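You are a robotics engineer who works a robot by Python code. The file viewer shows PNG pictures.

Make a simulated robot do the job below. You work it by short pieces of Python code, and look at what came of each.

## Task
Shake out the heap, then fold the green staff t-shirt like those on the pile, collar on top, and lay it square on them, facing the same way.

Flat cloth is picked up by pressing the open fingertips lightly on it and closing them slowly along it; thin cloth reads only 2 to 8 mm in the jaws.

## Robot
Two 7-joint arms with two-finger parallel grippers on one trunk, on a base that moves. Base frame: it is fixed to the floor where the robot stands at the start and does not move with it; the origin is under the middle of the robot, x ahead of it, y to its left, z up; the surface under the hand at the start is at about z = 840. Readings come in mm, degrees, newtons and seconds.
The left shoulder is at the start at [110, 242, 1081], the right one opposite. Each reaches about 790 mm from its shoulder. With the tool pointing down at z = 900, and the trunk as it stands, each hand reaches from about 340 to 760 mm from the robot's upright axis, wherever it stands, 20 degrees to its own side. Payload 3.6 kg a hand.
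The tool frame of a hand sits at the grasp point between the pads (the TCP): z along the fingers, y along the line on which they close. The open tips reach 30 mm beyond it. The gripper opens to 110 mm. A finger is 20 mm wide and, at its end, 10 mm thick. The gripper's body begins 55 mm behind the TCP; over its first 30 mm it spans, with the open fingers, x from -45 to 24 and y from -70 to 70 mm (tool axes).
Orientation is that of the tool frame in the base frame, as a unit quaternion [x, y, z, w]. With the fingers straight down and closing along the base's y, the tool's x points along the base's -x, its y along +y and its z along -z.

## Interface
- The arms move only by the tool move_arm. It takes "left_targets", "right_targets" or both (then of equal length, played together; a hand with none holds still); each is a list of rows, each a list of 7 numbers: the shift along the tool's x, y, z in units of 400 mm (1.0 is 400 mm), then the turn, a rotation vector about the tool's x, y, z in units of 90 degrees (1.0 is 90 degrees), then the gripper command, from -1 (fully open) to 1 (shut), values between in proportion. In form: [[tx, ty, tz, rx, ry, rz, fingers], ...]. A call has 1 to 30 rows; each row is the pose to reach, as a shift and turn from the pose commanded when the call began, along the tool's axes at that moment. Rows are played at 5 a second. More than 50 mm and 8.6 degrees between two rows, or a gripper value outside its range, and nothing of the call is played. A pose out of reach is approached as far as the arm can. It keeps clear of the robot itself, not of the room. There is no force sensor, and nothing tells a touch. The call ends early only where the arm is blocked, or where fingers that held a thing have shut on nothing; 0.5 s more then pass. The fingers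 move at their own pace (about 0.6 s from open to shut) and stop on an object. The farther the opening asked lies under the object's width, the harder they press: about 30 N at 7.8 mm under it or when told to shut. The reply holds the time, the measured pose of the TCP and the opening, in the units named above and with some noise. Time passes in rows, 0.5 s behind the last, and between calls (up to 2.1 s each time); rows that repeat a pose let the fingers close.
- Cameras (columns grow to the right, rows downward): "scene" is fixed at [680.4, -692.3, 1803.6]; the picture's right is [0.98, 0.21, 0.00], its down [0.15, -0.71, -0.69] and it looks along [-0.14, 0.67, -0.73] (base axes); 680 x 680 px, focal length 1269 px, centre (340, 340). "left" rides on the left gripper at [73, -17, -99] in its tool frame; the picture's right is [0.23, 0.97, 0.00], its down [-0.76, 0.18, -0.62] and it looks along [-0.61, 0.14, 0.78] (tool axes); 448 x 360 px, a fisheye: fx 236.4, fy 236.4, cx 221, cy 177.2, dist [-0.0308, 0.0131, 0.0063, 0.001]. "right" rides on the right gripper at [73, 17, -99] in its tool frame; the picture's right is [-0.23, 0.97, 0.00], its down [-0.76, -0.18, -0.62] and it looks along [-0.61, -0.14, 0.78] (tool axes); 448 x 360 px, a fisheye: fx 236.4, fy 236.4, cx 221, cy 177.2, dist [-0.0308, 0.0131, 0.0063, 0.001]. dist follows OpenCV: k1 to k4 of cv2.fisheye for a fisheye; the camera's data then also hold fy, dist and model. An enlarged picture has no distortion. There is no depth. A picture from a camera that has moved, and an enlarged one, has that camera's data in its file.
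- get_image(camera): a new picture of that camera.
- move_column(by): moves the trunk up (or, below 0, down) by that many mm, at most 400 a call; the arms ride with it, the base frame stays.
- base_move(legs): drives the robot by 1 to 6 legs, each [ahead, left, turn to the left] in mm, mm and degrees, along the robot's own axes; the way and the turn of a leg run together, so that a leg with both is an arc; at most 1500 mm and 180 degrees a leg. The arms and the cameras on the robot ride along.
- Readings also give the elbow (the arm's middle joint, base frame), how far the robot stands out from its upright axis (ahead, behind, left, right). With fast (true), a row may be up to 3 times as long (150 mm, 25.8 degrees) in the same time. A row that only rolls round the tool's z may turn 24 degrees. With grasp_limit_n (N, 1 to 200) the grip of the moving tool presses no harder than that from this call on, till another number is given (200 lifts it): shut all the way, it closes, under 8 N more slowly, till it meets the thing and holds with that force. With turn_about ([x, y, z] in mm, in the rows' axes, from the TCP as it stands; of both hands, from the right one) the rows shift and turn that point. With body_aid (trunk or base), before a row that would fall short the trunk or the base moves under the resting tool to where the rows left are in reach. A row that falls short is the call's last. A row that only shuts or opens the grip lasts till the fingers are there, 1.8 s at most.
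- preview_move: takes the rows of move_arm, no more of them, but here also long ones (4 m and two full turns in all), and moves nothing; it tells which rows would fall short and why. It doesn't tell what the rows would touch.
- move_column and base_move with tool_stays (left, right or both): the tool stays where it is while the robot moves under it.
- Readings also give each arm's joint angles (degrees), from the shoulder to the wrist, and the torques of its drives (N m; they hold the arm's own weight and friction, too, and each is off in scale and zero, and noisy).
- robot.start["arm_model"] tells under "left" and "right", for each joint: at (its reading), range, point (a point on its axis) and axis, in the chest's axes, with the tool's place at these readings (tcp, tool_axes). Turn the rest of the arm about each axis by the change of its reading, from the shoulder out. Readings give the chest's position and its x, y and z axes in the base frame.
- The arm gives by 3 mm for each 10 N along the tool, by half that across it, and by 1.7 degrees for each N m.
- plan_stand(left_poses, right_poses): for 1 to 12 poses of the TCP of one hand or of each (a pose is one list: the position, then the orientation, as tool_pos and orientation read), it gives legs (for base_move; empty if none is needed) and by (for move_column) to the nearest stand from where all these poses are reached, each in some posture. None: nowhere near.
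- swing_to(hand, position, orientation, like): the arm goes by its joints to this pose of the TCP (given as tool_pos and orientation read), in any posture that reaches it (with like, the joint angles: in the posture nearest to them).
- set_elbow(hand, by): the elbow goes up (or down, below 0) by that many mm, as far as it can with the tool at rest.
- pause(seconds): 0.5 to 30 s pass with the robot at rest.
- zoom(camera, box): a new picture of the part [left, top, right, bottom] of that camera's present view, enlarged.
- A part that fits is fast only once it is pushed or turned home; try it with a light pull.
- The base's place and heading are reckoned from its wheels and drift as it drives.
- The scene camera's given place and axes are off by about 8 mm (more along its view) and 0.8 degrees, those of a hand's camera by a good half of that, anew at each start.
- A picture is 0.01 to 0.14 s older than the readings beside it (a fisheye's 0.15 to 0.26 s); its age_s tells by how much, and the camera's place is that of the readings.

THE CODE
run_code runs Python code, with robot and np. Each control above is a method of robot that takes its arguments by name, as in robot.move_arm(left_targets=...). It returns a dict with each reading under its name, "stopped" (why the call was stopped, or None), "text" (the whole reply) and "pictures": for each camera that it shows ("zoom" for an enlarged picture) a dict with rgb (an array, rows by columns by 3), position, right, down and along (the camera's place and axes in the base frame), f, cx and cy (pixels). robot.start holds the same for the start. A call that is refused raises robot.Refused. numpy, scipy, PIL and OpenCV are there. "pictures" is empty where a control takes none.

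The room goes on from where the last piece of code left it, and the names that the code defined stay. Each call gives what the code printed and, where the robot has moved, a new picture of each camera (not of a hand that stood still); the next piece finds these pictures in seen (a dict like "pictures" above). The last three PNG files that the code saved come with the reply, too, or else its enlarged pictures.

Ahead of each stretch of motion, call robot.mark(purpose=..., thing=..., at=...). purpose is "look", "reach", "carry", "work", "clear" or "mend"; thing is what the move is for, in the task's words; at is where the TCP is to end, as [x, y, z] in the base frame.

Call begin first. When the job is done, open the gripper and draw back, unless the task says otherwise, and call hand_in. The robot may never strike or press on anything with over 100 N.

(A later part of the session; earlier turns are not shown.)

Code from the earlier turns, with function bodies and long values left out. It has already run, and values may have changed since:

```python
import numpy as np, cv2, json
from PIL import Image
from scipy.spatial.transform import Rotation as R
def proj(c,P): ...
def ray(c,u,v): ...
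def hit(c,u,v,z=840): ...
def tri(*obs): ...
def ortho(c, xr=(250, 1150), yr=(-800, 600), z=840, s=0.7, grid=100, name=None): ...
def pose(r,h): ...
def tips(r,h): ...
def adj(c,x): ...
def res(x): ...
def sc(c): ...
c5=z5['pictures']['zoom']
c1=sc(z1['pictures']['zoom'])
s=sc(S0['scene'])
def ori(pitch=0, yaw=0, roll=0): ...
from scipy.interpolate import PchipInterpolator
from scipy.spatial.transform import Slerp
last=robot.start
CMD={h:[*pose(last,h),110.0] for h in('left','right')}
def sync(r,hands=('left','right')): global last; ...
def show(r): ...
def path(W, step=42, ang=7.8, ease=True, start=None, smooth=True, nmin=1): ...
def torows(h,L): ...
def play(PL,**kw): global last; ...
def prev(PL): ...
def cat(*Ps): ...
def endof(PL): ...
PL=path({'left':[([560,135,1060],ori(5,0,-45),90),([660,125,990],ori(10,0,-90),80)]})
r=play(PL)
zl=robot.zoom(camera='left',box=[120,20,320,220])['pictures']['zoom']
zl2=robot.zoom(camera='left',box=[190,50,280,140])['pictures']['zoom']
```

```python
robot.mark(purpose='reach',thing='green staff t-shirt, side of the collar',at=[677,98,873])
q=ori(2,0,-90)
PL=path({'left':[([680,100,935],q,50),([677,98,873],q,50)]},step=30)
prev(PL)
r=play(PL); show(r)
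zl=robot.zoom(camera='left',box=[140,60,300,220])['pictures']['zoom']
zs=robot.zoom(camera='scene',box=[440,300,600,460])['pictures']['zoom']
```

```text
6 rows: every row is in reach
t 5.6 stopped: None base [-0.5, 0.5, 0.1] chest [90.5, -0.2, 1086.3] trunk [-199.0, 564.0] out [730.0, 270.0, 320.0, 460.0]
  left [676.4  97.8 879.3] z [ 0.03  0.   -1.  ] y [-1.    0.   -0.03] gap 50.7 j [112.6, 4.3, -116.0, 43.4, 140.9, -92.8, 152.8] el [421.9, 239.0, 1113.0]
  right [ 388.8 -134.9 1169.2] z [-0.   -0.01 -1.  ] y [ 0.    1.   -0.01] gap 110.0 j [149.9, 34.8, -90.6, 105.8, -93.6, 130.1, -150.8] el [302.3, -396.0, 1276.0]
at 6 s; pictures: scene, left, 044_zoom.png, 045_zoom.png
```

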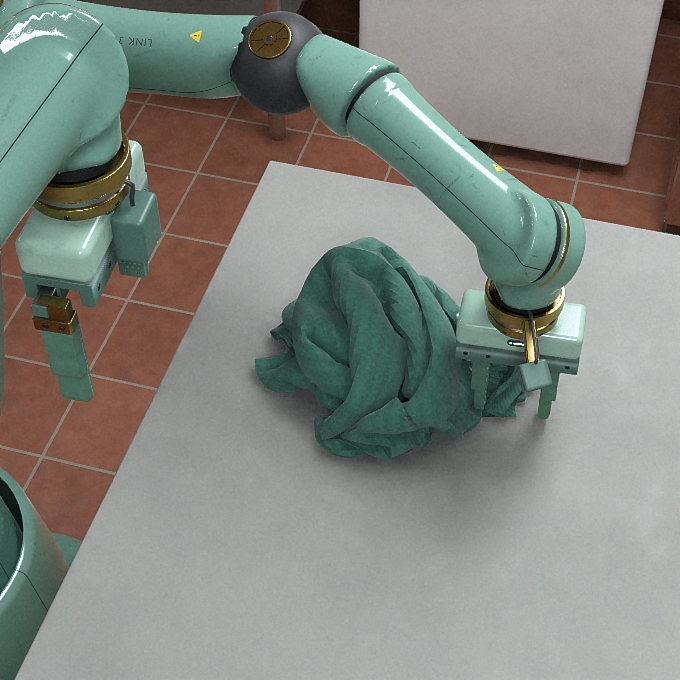

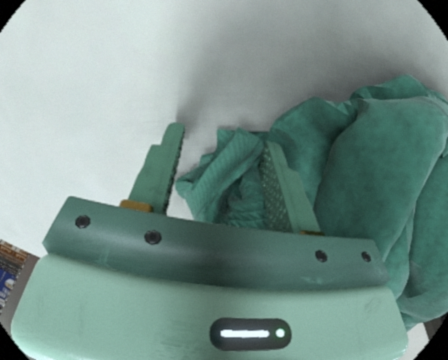

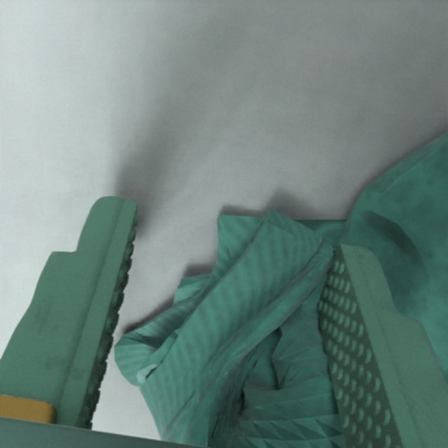

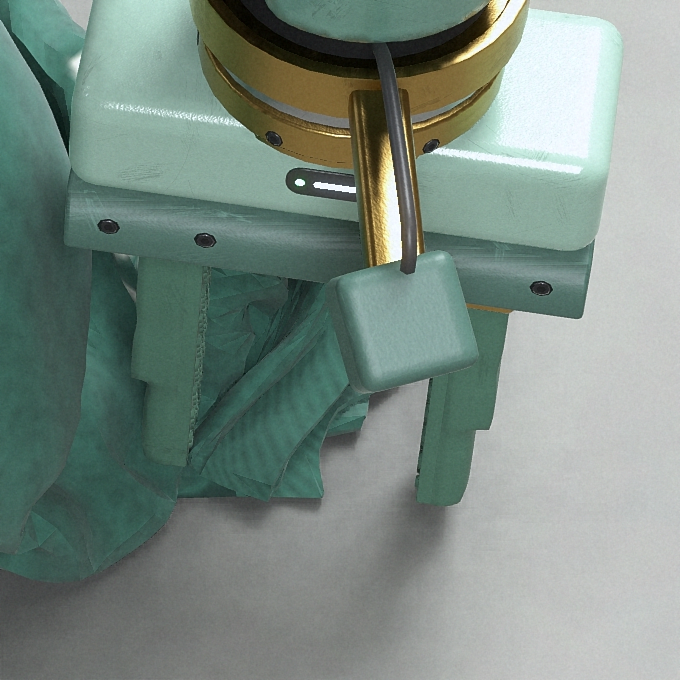

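```python
PL={'left':[([677,98,876],q,g) for g in (38,26,14,0,0)]}
r=play(PL); show(r)
robot.mark(purpose='work',thing='green staff t-shirt, lift it out of the heap',at=[540,90,1170])
PL=path({'left':[([660,98,980],q,0),([540,90,1170],ori(10,0,-80),0)]},step=35)
prev(PL)
r=play(PL); show(r)
```

```text
t 12.5 stopped: None base [-0.5, 0.5, 0.1] chest [90.7, -0.1, 1086.0] trunk [-199.0, 564.0] out [730.0, 270.0, 320.0, 460.0]
  left [675.5  97.5 879.2] z [ 0.03  0.01 -1.  ] y [-1.    0.   -0.03] gap 5.0 j [112.8, 4.4, -116.0, 44.0, 140.7, -92.8, 153.2] el [421.9, 239.0, 1113.0]
  right [ 388.8 -134.7 1169.5] z [-0.   -0.01 -1.  ] y [ 0.    1.   -0.01] gap 110.0 j [150.0, 34.7, -90.6, 105.8, -93.6, 130.1, -150.8] el [302.3, -396.0, 1276.0]
11 rows: every row is in reach
t 15.3 stopped: None base [-0.5, 0.5, 0.1] chest [91.7, -0.0, 1085.8] trunk [-199.0, 564.0] out [590.0, 270.0, 380.0, 460.0]
  left [ 538.8   90.3 1171.2] z [ 0.18 -0.   -0.98] y [-0.97  0.17 -0.17] gap 2.8 j [151.9, 17.5, -109.5, 77.3, 162.3, -112.3, 171.0] el [325.0, 308.9, 1298.9]
  right [ 389.6 -134.3 1169.1] z [-0.   -0.01 -1.  ] y [ 0.    1.   -0.01] gap 110.0 j [150.1, 34.7, -90.6, 105.7, -93.5, 130.2, -150.9] el [302.2, -395.9, 1275.1]
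at 15 s; pictures: scene, left
```

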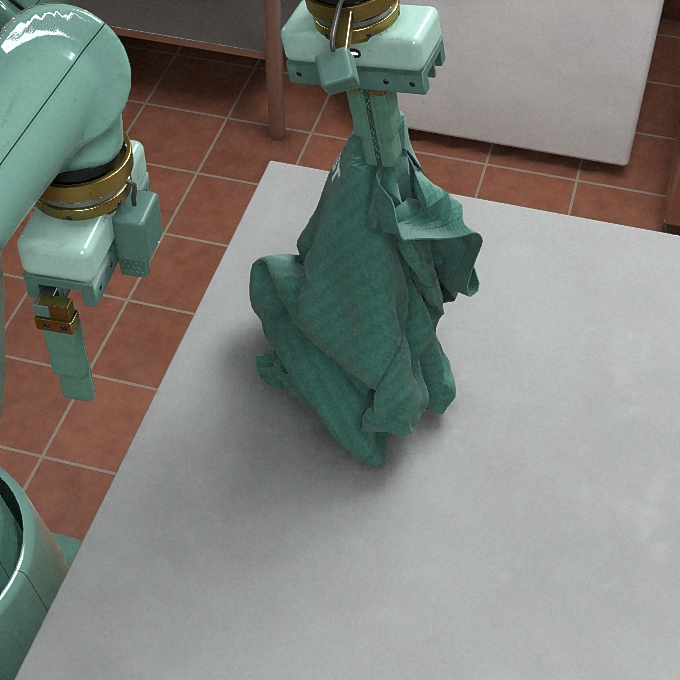

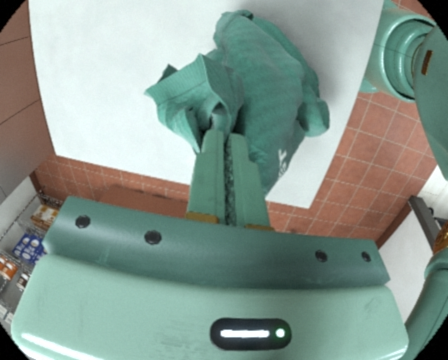

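```python
zs=robot.zoom(camera='scene',box=[290,90,500,320])['pictures']['zoom']
zl=robot.zoom(camera='left',box=[130,30,310,210])['pictures']['zoom']
zk=robot.zoom(camera='left',box=[320,0,448,130])['pictures']['zoom']
```

```text
at 16 s; pictures: 051_zoom.png, 052_zoom.png, 053_zoom.png
```

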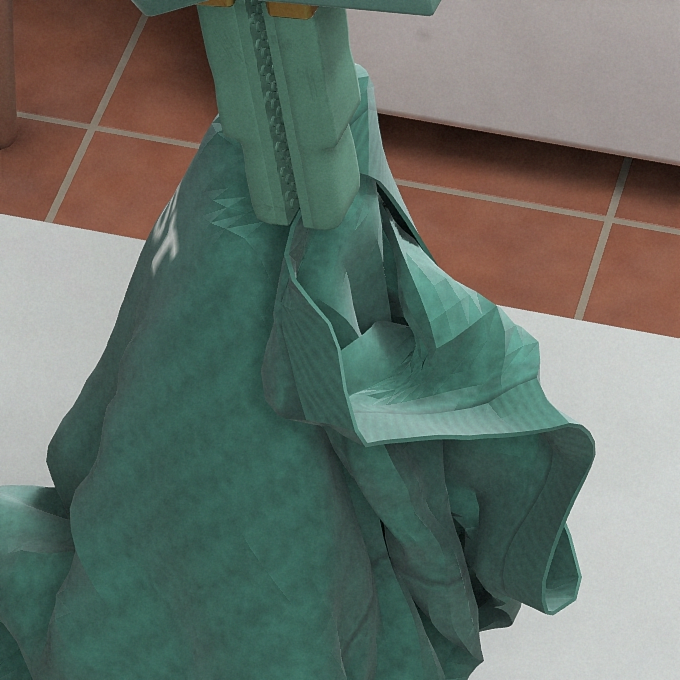

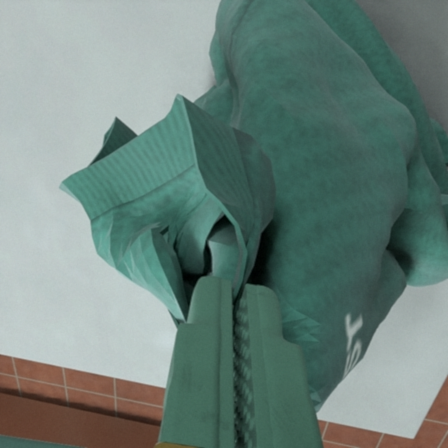

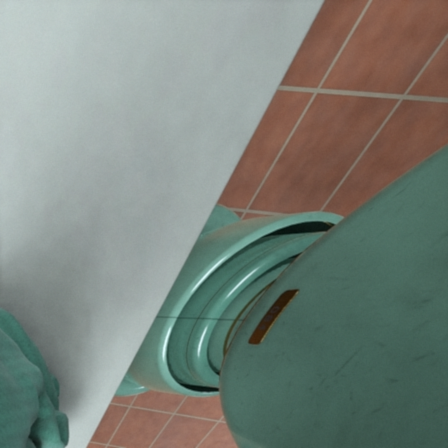

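```python
robot.mark(purpose='work',thing='green staff t-shirt, lift it clear of the table',at=[520,90,1690])
r=robot.move_column(by=400); sync(r); show(r)
```

```text
t 21.8 stopped: None base [-0.5, 0.5, 0.1] chest [3.5, 0.1, 1486.2] trunk [-599.0, 164.0] out [590.0, 270.0, 320.0, 440.0]
  left [ 539.3   89.6 1569.4] z [ 0.18 -0.   -0.98] y [-0.97  0.18 -0.18] gap 2.8 j [125.6, 6.5, -105.0, 47.3, 158.2, -121.8, 161.2] el [283.0, 249.0, 1660.9]
  right [ 390.3 -134.4 1568.7] z [-0.   -0.01 -1.  ] y [ 0.01  1.   -0.01] gap 110.0 j [135.8, 28.0, -102.8, 88.6, -95.4, 126.5, -164.6] el [229.9, -363.0, 1686.9]
at 22 s; pictures: scene, right, left
```

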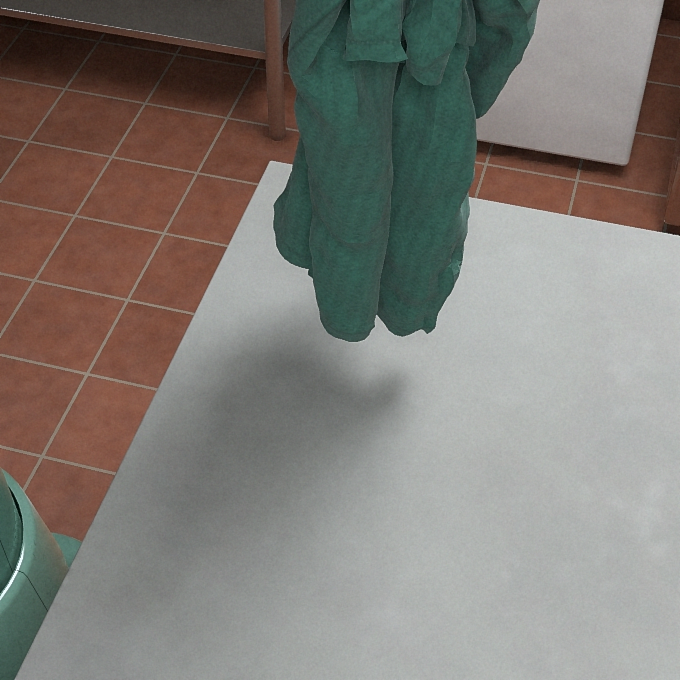

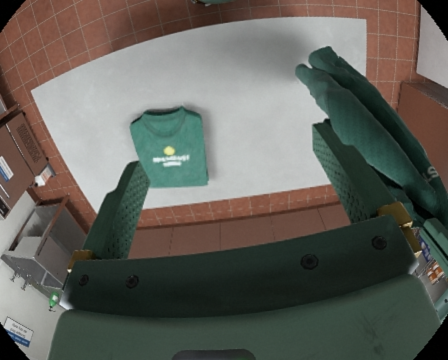

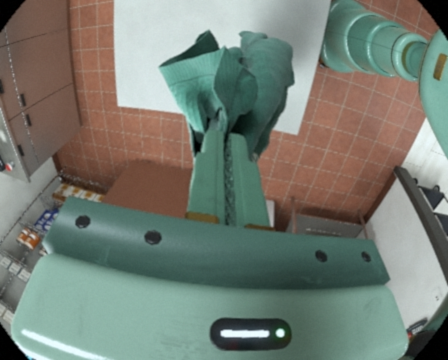

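```python
P1=dict(seen)
zp=robot.zoom(camera='right',box=[120,95,220,195])['pictures']['zoom']
zk=robot.zoom(camera='left',box=[300,0,448,110])['pictures']['zoom']
zh=robot.zoom(camera='right',box=[290,40,448,240])['pictures']['zoom']
print('neck L',tri((zp,300,55),(c5,191,81)))
a=ortho(zp,xr=(500,1050),yr=(-700,-200),z=878,s=1.5,grid=50,name='a.png')
Image.fromarray(np.hstack([zk['rgb'],zh['rgb']])).resize((1344,672),Image.BICUBIC).save('b.png')
Image.fromarray(zp['rgb']).resize((896,896),Image.BICUBIC).save('c.png')
```

```text
neck L (array([ 549.10732264, -299.4814564 ,  935.4896802 ]), [3.5796648498766306, 3.5796648498767505])
at 23 s; pictures: a.png, b.png, c.png
```

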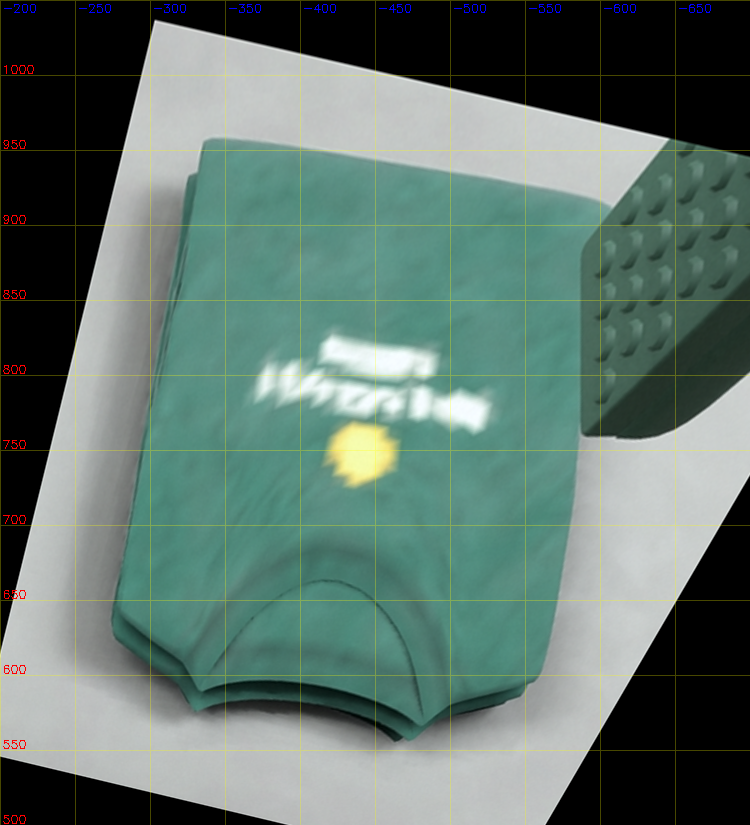

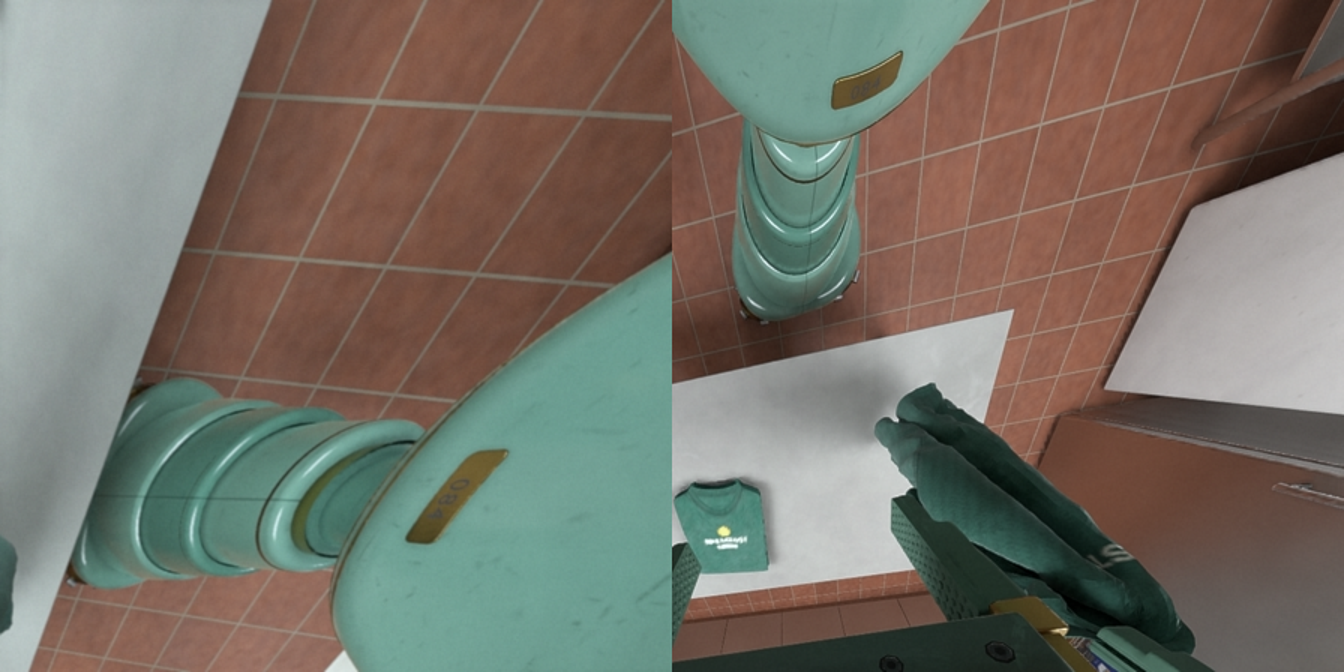

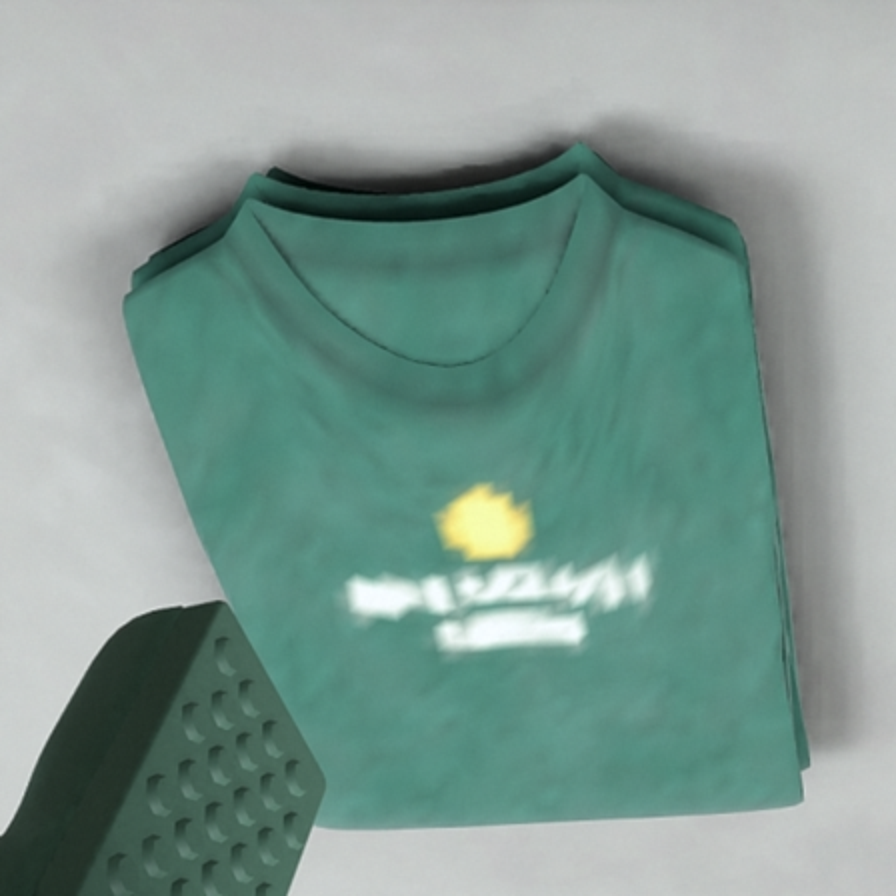

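```python
def hity(c,u,v,y=0):
    d=ray(c,u,v); return c['position']+d*(y-c['position'][1])/d[1]
zq=robot.zoom(camera='scene',box=[0,460,170,630])['pictures']['zoom']
print('start seam',hity(s,44*240/680,440+367*240/680),hity(s,80*240/680,440+392*240/680),hity(s,135*240/680,440+485*240/680))
for a,b in (((147,497),(803,273)),((187,497),(811,230)),((258,500),(814,182))):
    print(tri((zk,a[0]/1.5,a[1]/1.5),(zh,(b[0]-672)/1.5,b[1]/1.5)))
print('base front',hit(zh,(765-672)/1.5,321/1.5,100),hit(zh,(835-672)/1.5,303/1.5,100),hit(zh,(803-672)/1.5,312/1.5,250))
pr=P1['right']
print('table',[np.round(hit(pr,*p)) for p in((31,91),(367,19),(210,210),(330,184))])
```

```text
start seam [141.11586759   0.         531.88312063] [ 1.53883206e+02 -1.13686838e-13  5.17051750e+02] [165.04750215   0.         446.58416077]
(array([147.89962691, -17.55297709, 551.12704724]), [9.35271380419708, 9.352713804197043])
(array([106.13281863,  -6.66974377, 663.78327662]), [4.841269798647986, 4.841269798648003])
(array([ 90.41946048,  -8.55969197, 861.21761084]), [1.7720430348334963, 1.772043034833479])
base front [ 188.38202304 -180.01665239  100.        ] [204.10662932 126.96644694 100.        ] [210.72015151 -21.24195692 250.        ]
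table [array([  276., -1000.,   840.]), array([361., 410., 840.]), array([1149., -383.,  840.]), array([1118.,  236.,  840.])]
at 23 s; pictures: 059_zoom.png
```

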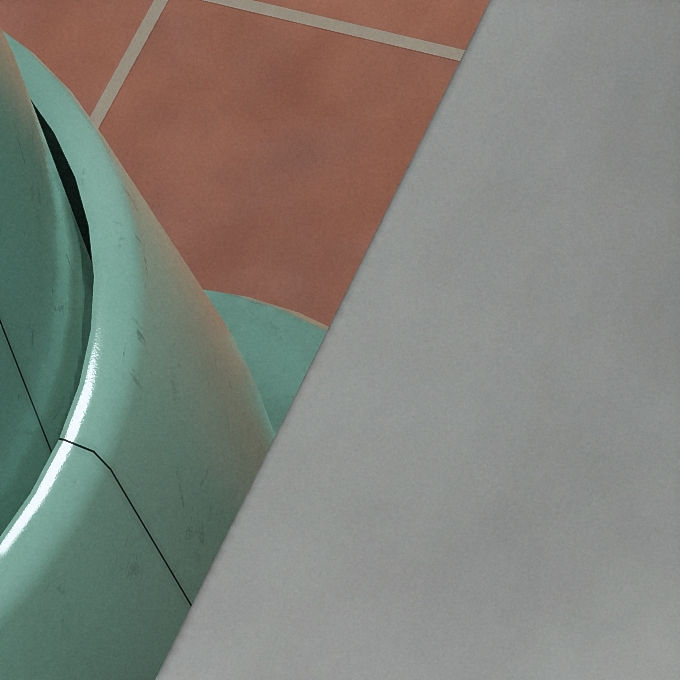

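```python
robot.mark(purpose='work',thing='green staff t-shirt, shake it out',at=[520,90,1600])
p0,q0,_=CMD['left']; CMD['left'][2]=0
lo=p0+[-10,0,-55]; hi=p0+[-20,0,45]
PL={'left':[(p,q0,0) for p in (hi,hi,lo,hi,lo,hi,lo,hi,hi)]}
prev(PL)
```

```text
9 rows: every row is in reach
at 23 s; pictures: scene
```

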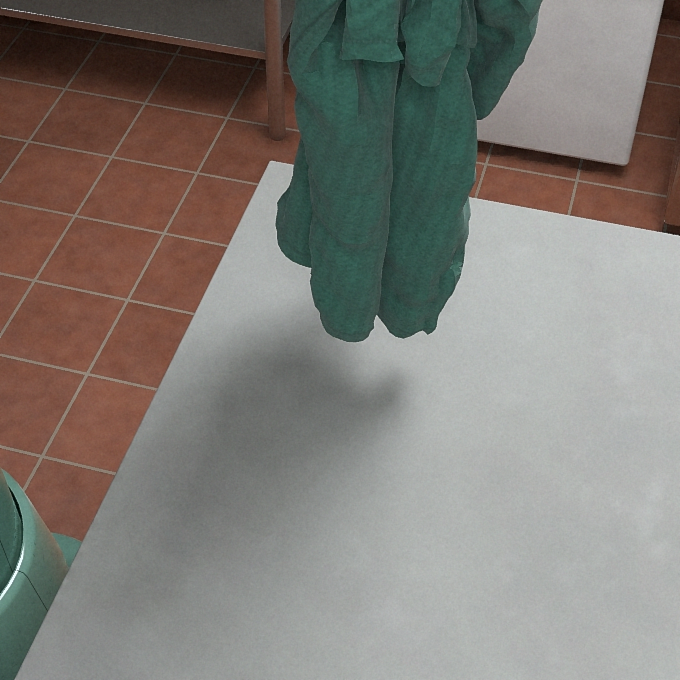

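```python
r=play(PL,fast=True); show(r)
zs=robot.zoom(camera='scene',box=[230,0,590,360])['pictures']['zoom']
zh=robot.zoom(camera='right',box=[290,40,448,240])['pictures']['zoom']
zl=robot.zoom(camera='left',box=[140,10,320,190])['pictures']['zoom']
```

```text
t 25.6 stopped: None base [-0.6, 0.4, 0.1] chest [5.3, 1.0, 1485.9] trunk [-599.0, 164.0] out [570.0, 270.0, 310.0, 430.0]
  left [ 521.2   90.2 1614.9] z [ 0.17 -0.   -0.99] y [-0.97  0.18 -0.17] gap 2.8 j [128.9, 4.4, -101.5, 41.7, 165.0, -133.2, 166.9] el [270.9, 237.1, 1676.0]
  right [ 391.8 -133.  1568.5] z [-0.01 -0.01 -1.  ] y [ 0.    1.   -0.01] gap 110.0 j [135.9, 27.9, -102.8, 88.6, -95.4, 126.5, -164.6] el [229.9, -363.0, 1686.9]
at 26 s; pictures: scene, left, 063_zoom.png, 064_zoom.png, 065_zoom.png
```

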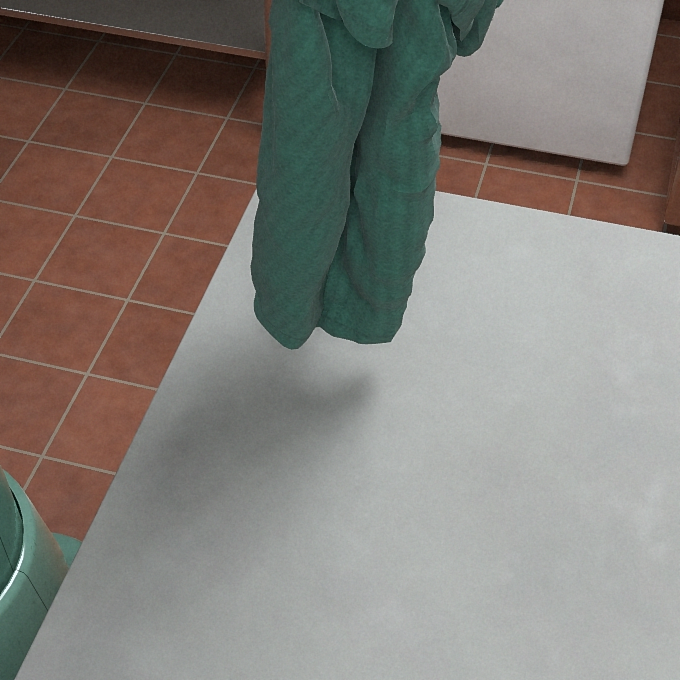

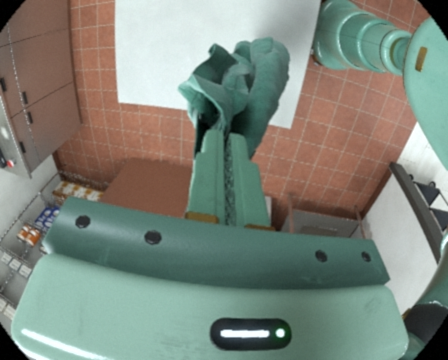

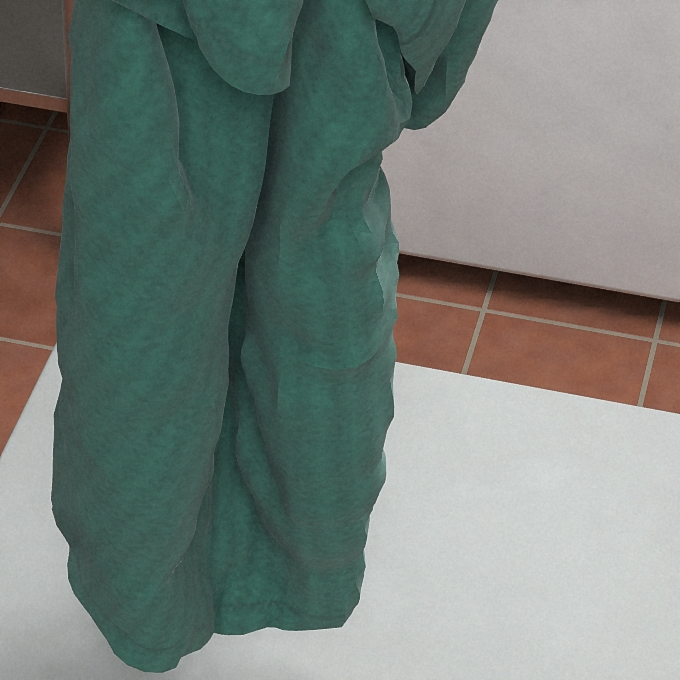

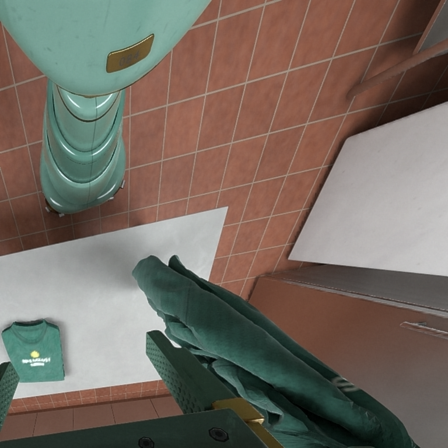

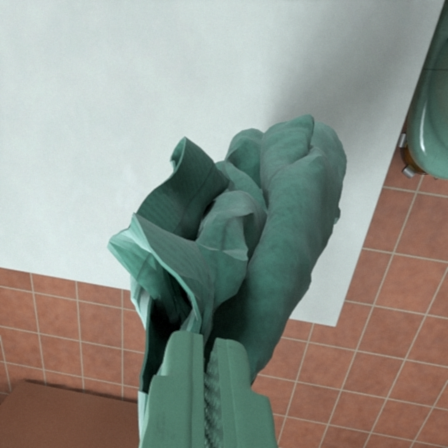

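```python
for tgt,qq in (([470,-190,1400],ori(65,75)),([470,-190,1400],ori(65,60)),([500,-190,1400],ori(65,90)),([480,-190,1400],ori(50,80))):
    PL=path({'right':[(tgt,qq,70)]}); prev(PL)
```

```text
14 rows: right hand would fall short: row 7, 8, 9, 10, 11, 12, 13, 14 (row 7: joint 7 at its end (1 is at the shoulder); short by 9.0 mm and 4.0 degrees; another posture of the arm reaches the last pose; with body_aid the robot looks for a place from which the rows are in reach)
13 rows: right hand would fall short: row 9, 10, 11, 12, 13 (row 9: joint 7 at its end (1 is at the shoulder); short by 5.0 mm and 2.0 degrees; another posture of the arm reaches the last pose; with body_aid the robot looks for a place from which the rows are in reach)
15 rows: right hand would fall short: row 6, 7, 8, 9, 10, 11, 12, 13, 14, 15 (row 6: joint 7 at its end (1 is at the shoulder); short by 14.0 mm and 9.0 degrees; another posture of the arm reaches the last pose; with body_aid the robot looks for a place from which the rows are in reach)
13 rows: right hand would fall short: row 5, 6, 7, 8, 9, 10, 11, 12, 13 (row 5: joint 7 at its end (1 is at the shoulder); short by 9.0 mm and 4.0 degrees; another posture of the arm reaches the last pose; with body_aid the robot looks for a place from which the rows are in reach)
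at 28 s; pictures: scene
```

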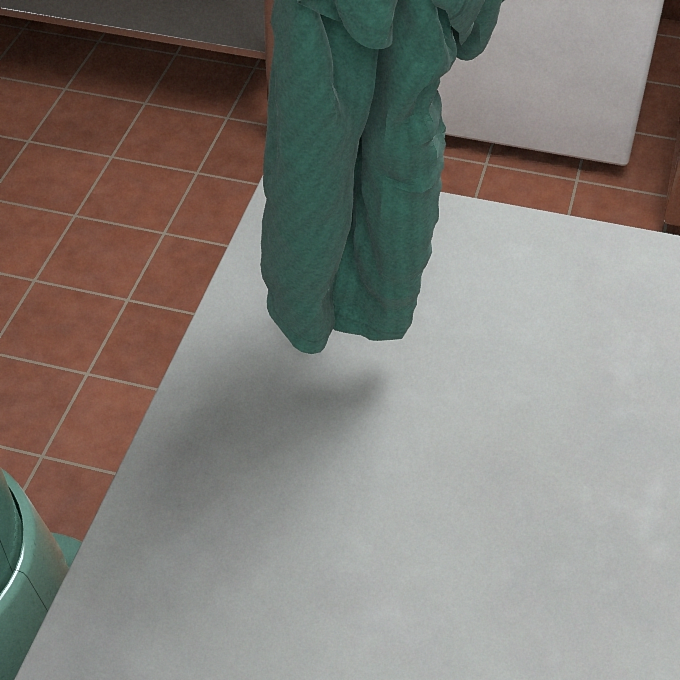

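```python
AM=robot.start['arm_model']
def chest(r): return np.array(r['chest position'],float),np.array(r['chest axes'],float).T
def fk(h,j,ch):
    m=AM[h]; Rm=np.eye(3); t=np.zeros(3); pts=[]; axs=[]
    for i in range(7):
        a=np.array(m['axis'][i]); p=np.array(m['point'][i])
        pts.append(Rm@p+t); axs.append(Rm@a)
        Ri=cv2.Rodrigues(a/np.linalg.norm(a)*np.radians(j[i]-m['at'][i]))[0]
        t=t+Rm@(p-Ri@p); Rm=Rm@Ri
    P=Rm@np.array(m['tcp'])+t; T=Rm@np.array(m['tool_axes']).T
    c,C=ch
    return C@P+c,C@T,np.array(pts)@C.T+c,np.array(axs)@C.T
for h in('left','right'):
    P,T,pts,_=fk(h,last[h+'_joint angles'],chest(last)); print(np.round(P),last[h+'_tool_pos'],np.round(pts[3]),last[h+'_elbow'],np.degrees((R.from_matrix(T).inv()*pose(last,h)[1]).magnitude()))
def ik(h,p,Q,j0,ch,it=60,center=0.0):
    rg=np.array(AM[h]['range']); j=np.array(j0,float); Tm=Q.as_matrix(); mid=rg.mean(1); hw=(rg[:,1]-rg[:,0])/2
    for k in range(it):
        P,T,pts,ax=fk(h,j,ch)
        e=np.r_[(np.array(p)-P)/200,cv2.Rodrigues(Tm@T.T)[0].ravel()]
        if np.linalg.norm(e)<1e-3 and (center==0 or k>15): break
        J=np.vstack([np.cross(ax,P-pts).T/200,ax.T])
        free=np.ones(7)
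        for _ in range(3):
            Jf=J*free; Ji=Jf.T@np.linalg.inv(Jf@Jf.T+1e-3*np.eye(6)); d=Ji@e
            if center and k<it-8: d=d+(np.eye(7)-Ji@Jf)@(-center*((j-mid)/hw)**7*free)
            bad=((j<=rg[:,0]+1e-6)&(d<0))|((j>=rg[:,1]-1e-6)&(d>0))
            if not bad.any(): break
            free[bad]=0
        d=d*min(1,.3/(np.abs(d).max()+1e-9)); j=np.clip(j+np.degrees(d),rg[:,0],rg[:,1])
    P,T,pts,ax=fk(h,j,ch)
    return j,np.linalg.norm(np.array(p)-P),np.degrees(np.linalg.norm(cv2.Rodrigues(Tm@T.T)[0])),pts
def track(h,L,j0,ch,center=.1,pr=3):
    j=j0
    for i,(p,Q,g) in enumerate(L):
        j,ep,ea,pts=ik(h,p,Q,j,ch,it=25,center=center)
        if pr and (i%pr==0 or i==len(L)-1): print(i,np.round(p),np.round(j),round(ep,1),round(ea,1),'el',np.round(pts[3]))
    return j
def sols(h,p,Q,ch,n=30):
    rg=np.array(AM[h]['range']); out=[]; rs=np.random.RandomState(0)
    for i in range(n):
        j,ep,ea,pts=ik(h,p,Q,rs.uniform(rg[:,0]*.8,rg[:,1]*.8),ch,it=80,center=.1)
        if ep<2 and ea<1 and all(np.abs(j-o).max()>25 for o,_ in out): out.append((j,pts[3]))
    for j,e in out: print('  ',np.round(j),'el',np.round(e))
    return out
for roll in (0,90,180,-90):
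    print(roll); sols('right',[480,-100,1400],ori(80,75,roll),chest(last));
```

```text
[ 520.   90. 1615.] [521.2, 90.2, 1614.9] [ 274.  238. 1676.] [270.9, 237.1, 1676.0] 0.20767821385666788
[ 391. -133. 1569.] [391.8, -133.0, 1568.5] [ 232. -361. 1688.] [229.9, -363.0, 1686.9] 0.17199797285533178
0
   [-66. 132.  47. 105.  32.  35.  43.] el [ 240. -456. 1560.]
   [ 116.   46. -135.  105.   34.   36.   40.] el [ 241. -453. 1567.]
   [ 41. -22.  29. 105. 163. 159.  56.] el [ 235. -136. 1278.]
   [ 115.   47. -134.  105. -129.  -35. -120.] el [ 240. -455. 1563.]
   [ 36.  28. -18. 105. 116. -76. -18.] el [ 210. -379. 1275.]
   [  38.  -17.   23.  105.  117. -145.    8.] el [ 230. -162. 1263.]
   [ 100.   53. -112.  105. -161.  -29.  -98.] el [ 231. -475. 1509.]
   [  33.    6.    2.  105. -136.  107.  105.] el [ 216. -273. 1240.]
   [ 53.  48. -49. 105. 132. -46. -37.] el [ 214. -458. 1363.]
   [ -65.  133.   47.  105. -130.  -35. -120.] el [ 240. -456. 1561.]
   [ 84.  55. -92. 105. -24.  29.  91.] el [ 225. -481. 1464.]
90
   [  34.   22.  -12.  105. -113.   84. -153.] el [ 211. -354. 1261.]
   [  99.   54. -111.  105.    3.   29.  159.] el [ 231. -476. 1506.]
   [ 41. -23.  30. 105. 159. 162. 143.] el [ 235. -132. 1281.]
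   [  61.   52.  -60.  105.  -61.   39. -156.] el [ 217. -470. 1393.]
   [ 106.   52. -120.  105. -149.  -30.  -17.] el [ 234. -470. 1528.]
   [ 120.   44. -141.  105. -119.  -40.  -36.] el [ 244. -442. 1583.]
   [ 34.  19.  -9. 105. 114. -88.  76.] el [ 211. -340. 1255.]
   [ 43.  40. -32. 105. 122. -59.  63.] el [ 211. -427. 1317.]
   [  37.  -15.   21.  105.  116. -142.   96.] el [ 229. -169. 1259.]
   [-53. 146.  25. 105. -99. -52. -42.] el [ 253. -405. 1624.]
180
   [ 40.  36. -27. 105. -95.  65. -59.] el [ 210. -413. 1301.]
   [ 81.  55. -87. 105. -30.  30. -85.] el [ 223. -481. 1453.]
   [ 76.  55. -81. 105. 159. -32. 116.] el [ 222. -480. 1441.]
   [ 61.  52. -61. 105. -60.  39. -66.] el [ 217. -471. 1395.]
   [  97.   54. -109.  105.   -1.   28. -108.] el [ 230. -477. 1501.]
   [ 105.   52. -119.  105. -150.  -30.   74.] el [ 234. -471. 1526.]
   [  41.  -23.   29.  105.  124. -160. -163.] el [ 235. -135. 1279.]
   [  33.   12.   -3.  105. -126.   97.  -69.] el [ 213. -307. 1245.]
   [  41.  -23.   29.  105.  162.  161. -125.] el [ 235. -134. 1279.]
   [ 52.  48. -48. 105. 131. -47. 143.] el [ 214. -457. 1360.]
   [ -59.  138.   37.  105. -116.  -41.   53.] el [ 245. -438. 1589.]
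-90
   [ 53.  48. -49. 105. -72.  46.  29.] el [ 214. -458. 1363.]
   [ 82.  55. -89. 105. -27.  30.   3.] el [ 224. -481. 1458.]
   [ 110.   50. -127.  105.   24.   32.  -40.] el [ 237. -464. 1544.]
   [  38.   32.  -22.  105.  118.  -70. -111.] el [ 210. -396. 1287.]
   [  38.  -17.   23.  105.  117. -146.  -82.] el [ 230. -161. 1263.]
   [  33.   13.   -4.  105. -126.   97.   21.] el [ 213. -308. 1245.]
   [ 41. -22.  29. 105. 163. 160. -34.] el [ 235. -135. 1279.]
   [-58. 139.  35. 105.  45.  43. -61.] el [ 246. -433. 1595.]
at 28 s; pictures: none, as the robot has not moved
```

```python
tp,tq=[480,-170,1450],ori(78,72,180)
j,ep,ea,pts=ik('right',tp,tq,[75,54,-80,110,-50,45,-70],chest(last),center=.05); print(np.round(j),ep,ea,np.round(pts[3]))
j0=np.array(last['right_joint angles'])
for t in np.linspace(0,1,7):
    P,T,pts,_=fk('right',j0+(j-j0)*t,chest(last)); print(np.round(P),np.round(T[:,2],2),np.round(pts[3]))
```

```text
[ 77.  64. -72. 105. -46.  43. -72.] 3.214009422640738e-05 0.0 [ 185. -509. 1457.]
[ 391. -133. 1569.] [-0.   -0.01 -1.  ] [ 232. -361. 1688.]
[ 406. -123. 1530.] [-0.06  0.23 -0.97] [ 251. -391. 1643.]
[ 417. -113. 1502.] [-0.1   0.47 -0.88] [ 258. -418. 1597.]
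[ 428. -110. 1483.] [-0.09  0.68 -0.73] [ 253. -444. 1553.]
[ 443. -116. 1471.] [-0.02  0.84 -0.54] [ 238. -468. 1513.]
[ 461. -136. 1461.] [ 0.12  0.93 -0.36] [ 215. -490. 1480.]
[ 480. -170. 1450.] [ 0.3   0.93 -0.21] [ 185. -509. 1457.]
at 28 s; pictures: none, as the robot has not moved
```

```python
robot.mark(purpose='reach',thing='green staff t-shirt, shoulder',at=[510,40,1400])
r=robot.swing_to(hand='right',position=tp,orientation=list(map(float,tq.as_quat())),like=list(map(float,j))); sync(r,['right']); show(r)
def zoom(cam,box,up=2,name=None):
    c=robot.zoom(camera=cam,box=box)['pictures']['zoom']
    if cam=='scene': return sc(c)
    c=dict(c); c['rgb']=cv2.resize(c['rgb'],None,fx=up,fy=up,interpolation=cv2.INTER_CUBIC); c['f']=c['f']*up; c['cx']=(c['cx']+.5)*up-.5; c['cy']=(c['cy']+.5)*up-.5
    if name: Image.fromarray(c['rgb']).save(name)
    return c
zr=zoom('right',[110,0,350,240],name='a.png')
```

```text
t 31.1 stopped: None base [-0.5, 0.5, 0.1] chest [3.3, -0.2, 1485.9] trunk [-599.0, 164.0] out [570.0, 270.0, 310.0, 580.0]
  left [ 519.8   89.6 1615.5] z [ 0.17  0.   -0.99] y [-0.97  0.18 -0.17] gap 2.8 j [128.5, 4.5, -100.7, 41.6, 164.6, -133.7, 167.2] el [272.1, 236.9, 1675.2]
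  right [ 480.1 -169.5 1450.3] z [ 0.3   0.93 -0.21] y [ 0.95 -0.31 -0.  ] gap 110.0 j [77.4, 63.4, -72.5, 104.7, -46.5, 43.1, -71.5] el [185.1, -507.8, 1457.8]
at 31 s; pictures: scene, right, a.png
```

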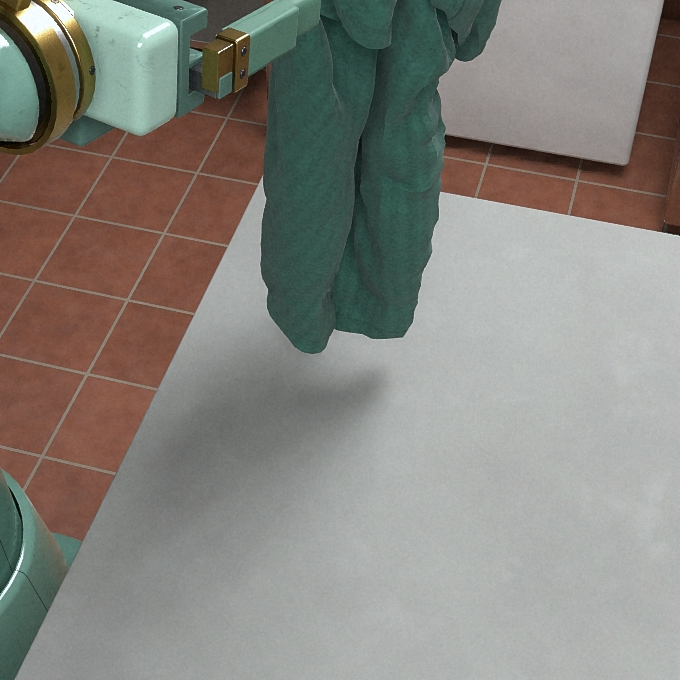

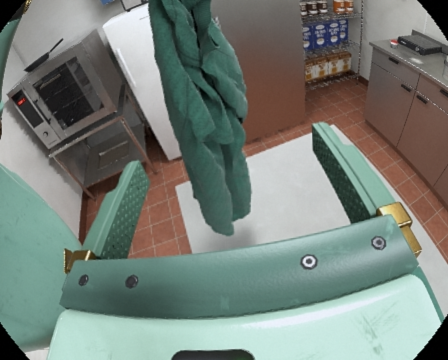

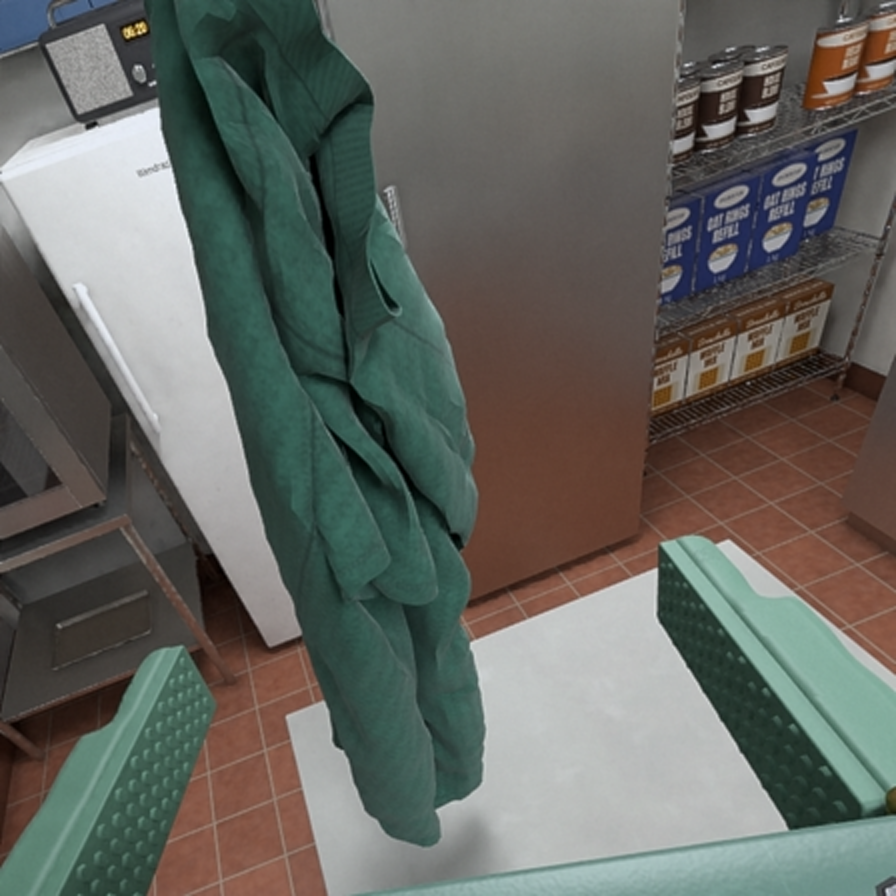

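```python
def enh(c,name,gain=1.9):
    im=np.clip(255*(c['rgb']/255.)**.85*gain,0,255).astype(np.uint8); Image.fromarray(im).save(name)
za=zoom('right',[150,0,250,100]); enh(za,'a.png')
zb=zoom('right',[160,65,260,165]); enh(zb,'b.png')
zl=zoom('left',[165,25,285,145]); enh(zl,'c.png',1.3)
```

```text
at 31 s; pictures: a.png, b.png, c.png
```

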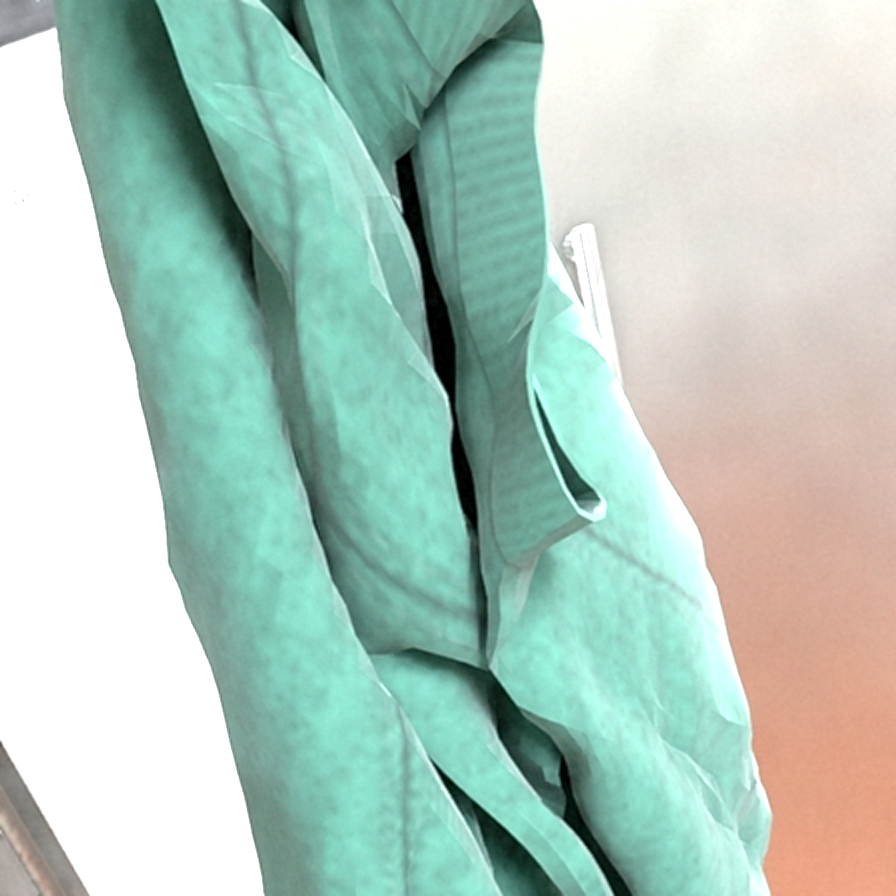

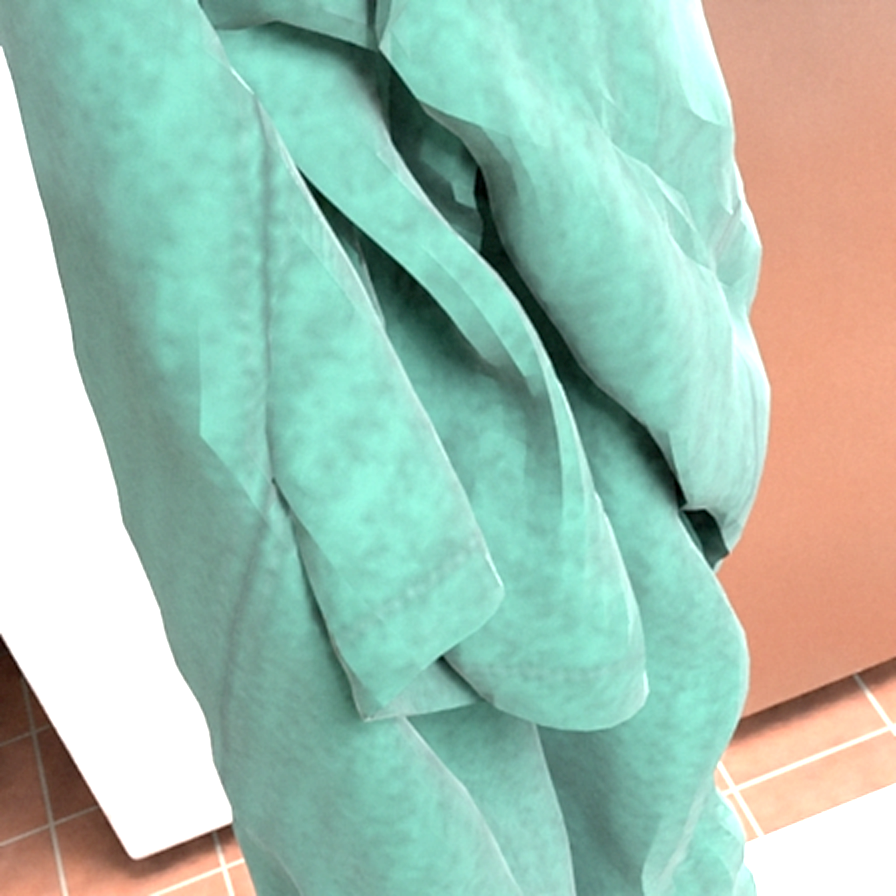

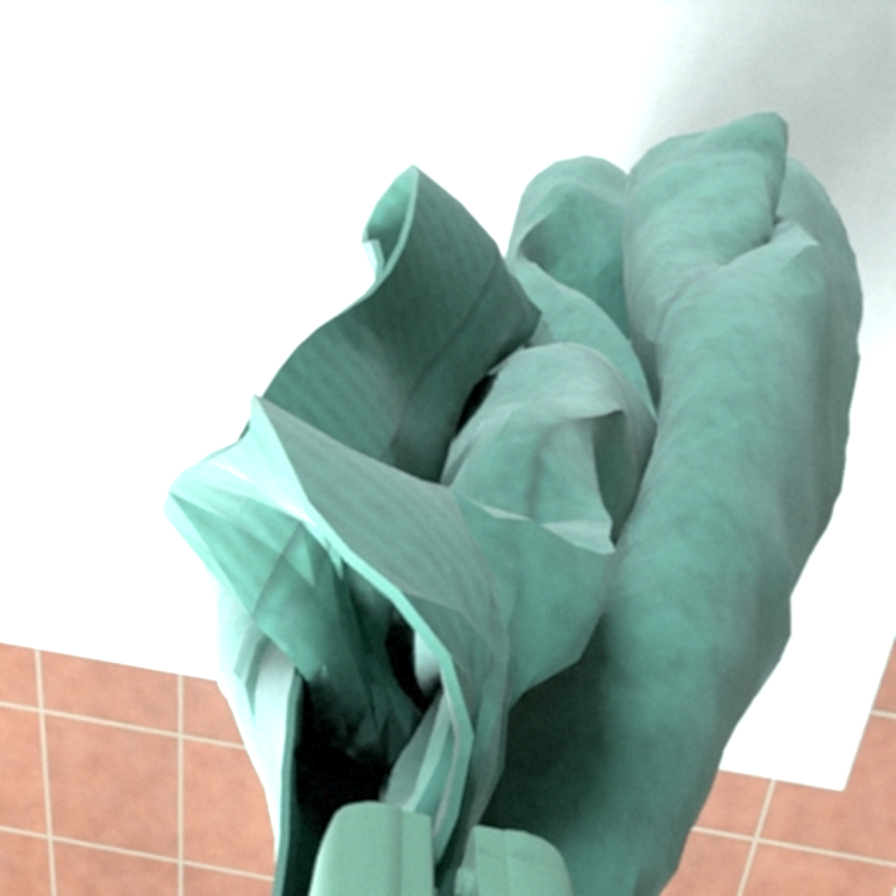

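```python
def epi(cA,uv,cB,name,rng=(120,600),gain=1.3):
    im=np.clip(cB['rgb']*gain,0,255).astype(np.uint8).copy()
    cols=[(255,0,0),(0,0,255),(255,128,0),(255,0,255),(0,0,0),(120,60,0)]
    for k,(u,v) in enumerate(uv):
        d=ray(cA,u,v)
        for t in range(rng[0],rng[1],10):
            P=cA['position']+t*d; a,b=proj(cB,P)
            if abs(a)<3000 and abs(b)<3000:
                cv2.circle(im,(int(a),int(b)),2,cols[k%6],-1)
                if t%20==0: cv2.putText(im,str(t),(int(a)+4,int(b)),0,.38,cols[k%6],1)
    Image.fromarray(im).save(name)
pts=[(290,200),(318,485),(480,620),(603,505),(195,92)]
epi(za,pts,zl,'a.png',rng=(240,400))
for u,v in pts: print([np.round(za['position']+t*ray(za,u,v)) for t in (300,320,340)])
zs=zoom('scene',[260,0,460,120])
print('cuff bottom',tri((zb,368,718),(zs,165,160)))
print(zl['position'],za['position'])
```

```text
[array([ 516.,   42., 1500.]), array([ 519.,   62., 1497.]), array([ 522.,   82., 1494.])]
[array([ 504.,   36., 1463.]), array([ 506.,   55., 1458.]), array([ 508.,   75., 1453.])]
[array([ 523.,   24., 1436.]), array([ 527.,   43., 1429.]), array([ 530.,   61., 1422.])]
[array([ 551.,   22., 1447.]), array([ 556.,   40., 1441.]), array([ 561.,   58., 1435.])]
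[array([ 507.,   45., 1516.]), array([ 509.,   65., 1514.]), array([ 512.,   85., 1512.])]
cuff bottom (array([ 485.32606792,   98.76266825, 1242.83374878]), [8.103748046723164, 8.103748046723215])
[ 507.2   14.  1713.5] [ 471.9 -251.2 1542.8]
at 31 s; pictures: a.png
```

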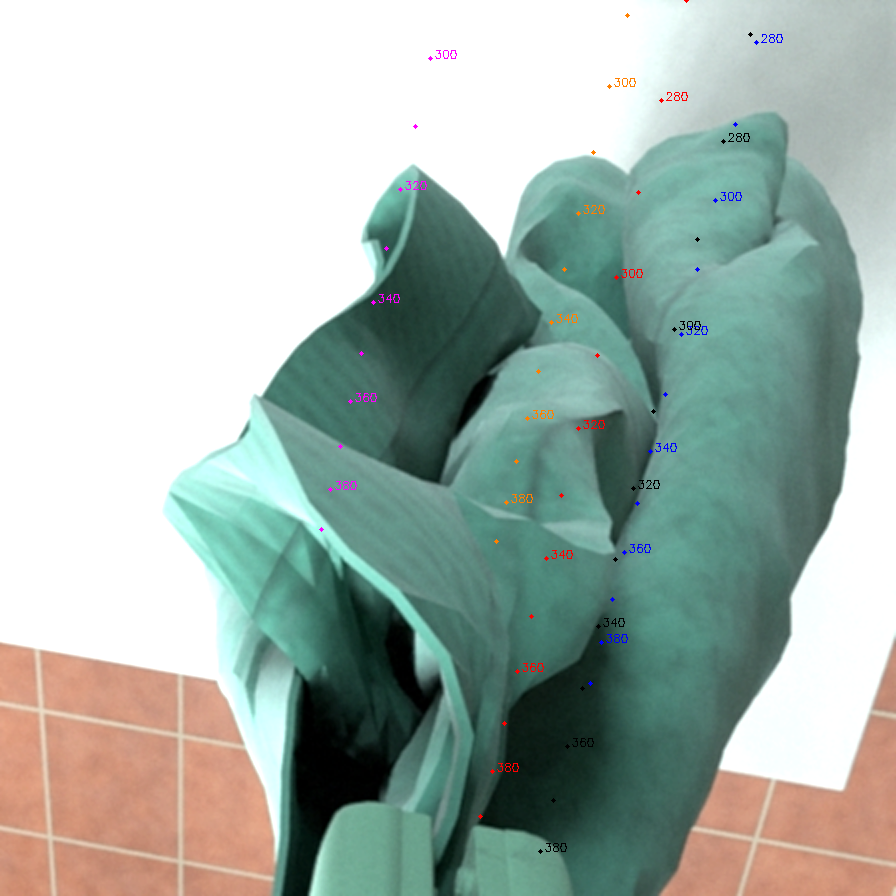

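```python
zc=zoom('right',[135,0,225,30]); enh(zc,'a.png',1.6)
zd=zoom('right',[150,20,225,95]); enh(zd,'b.png',1.6)
zl2=zoom('left',[205,55,280,130]); enh(zl2,'c.png',1.2)
```

```text
at 31 s; pictures: a.png, b.png, c.png
```

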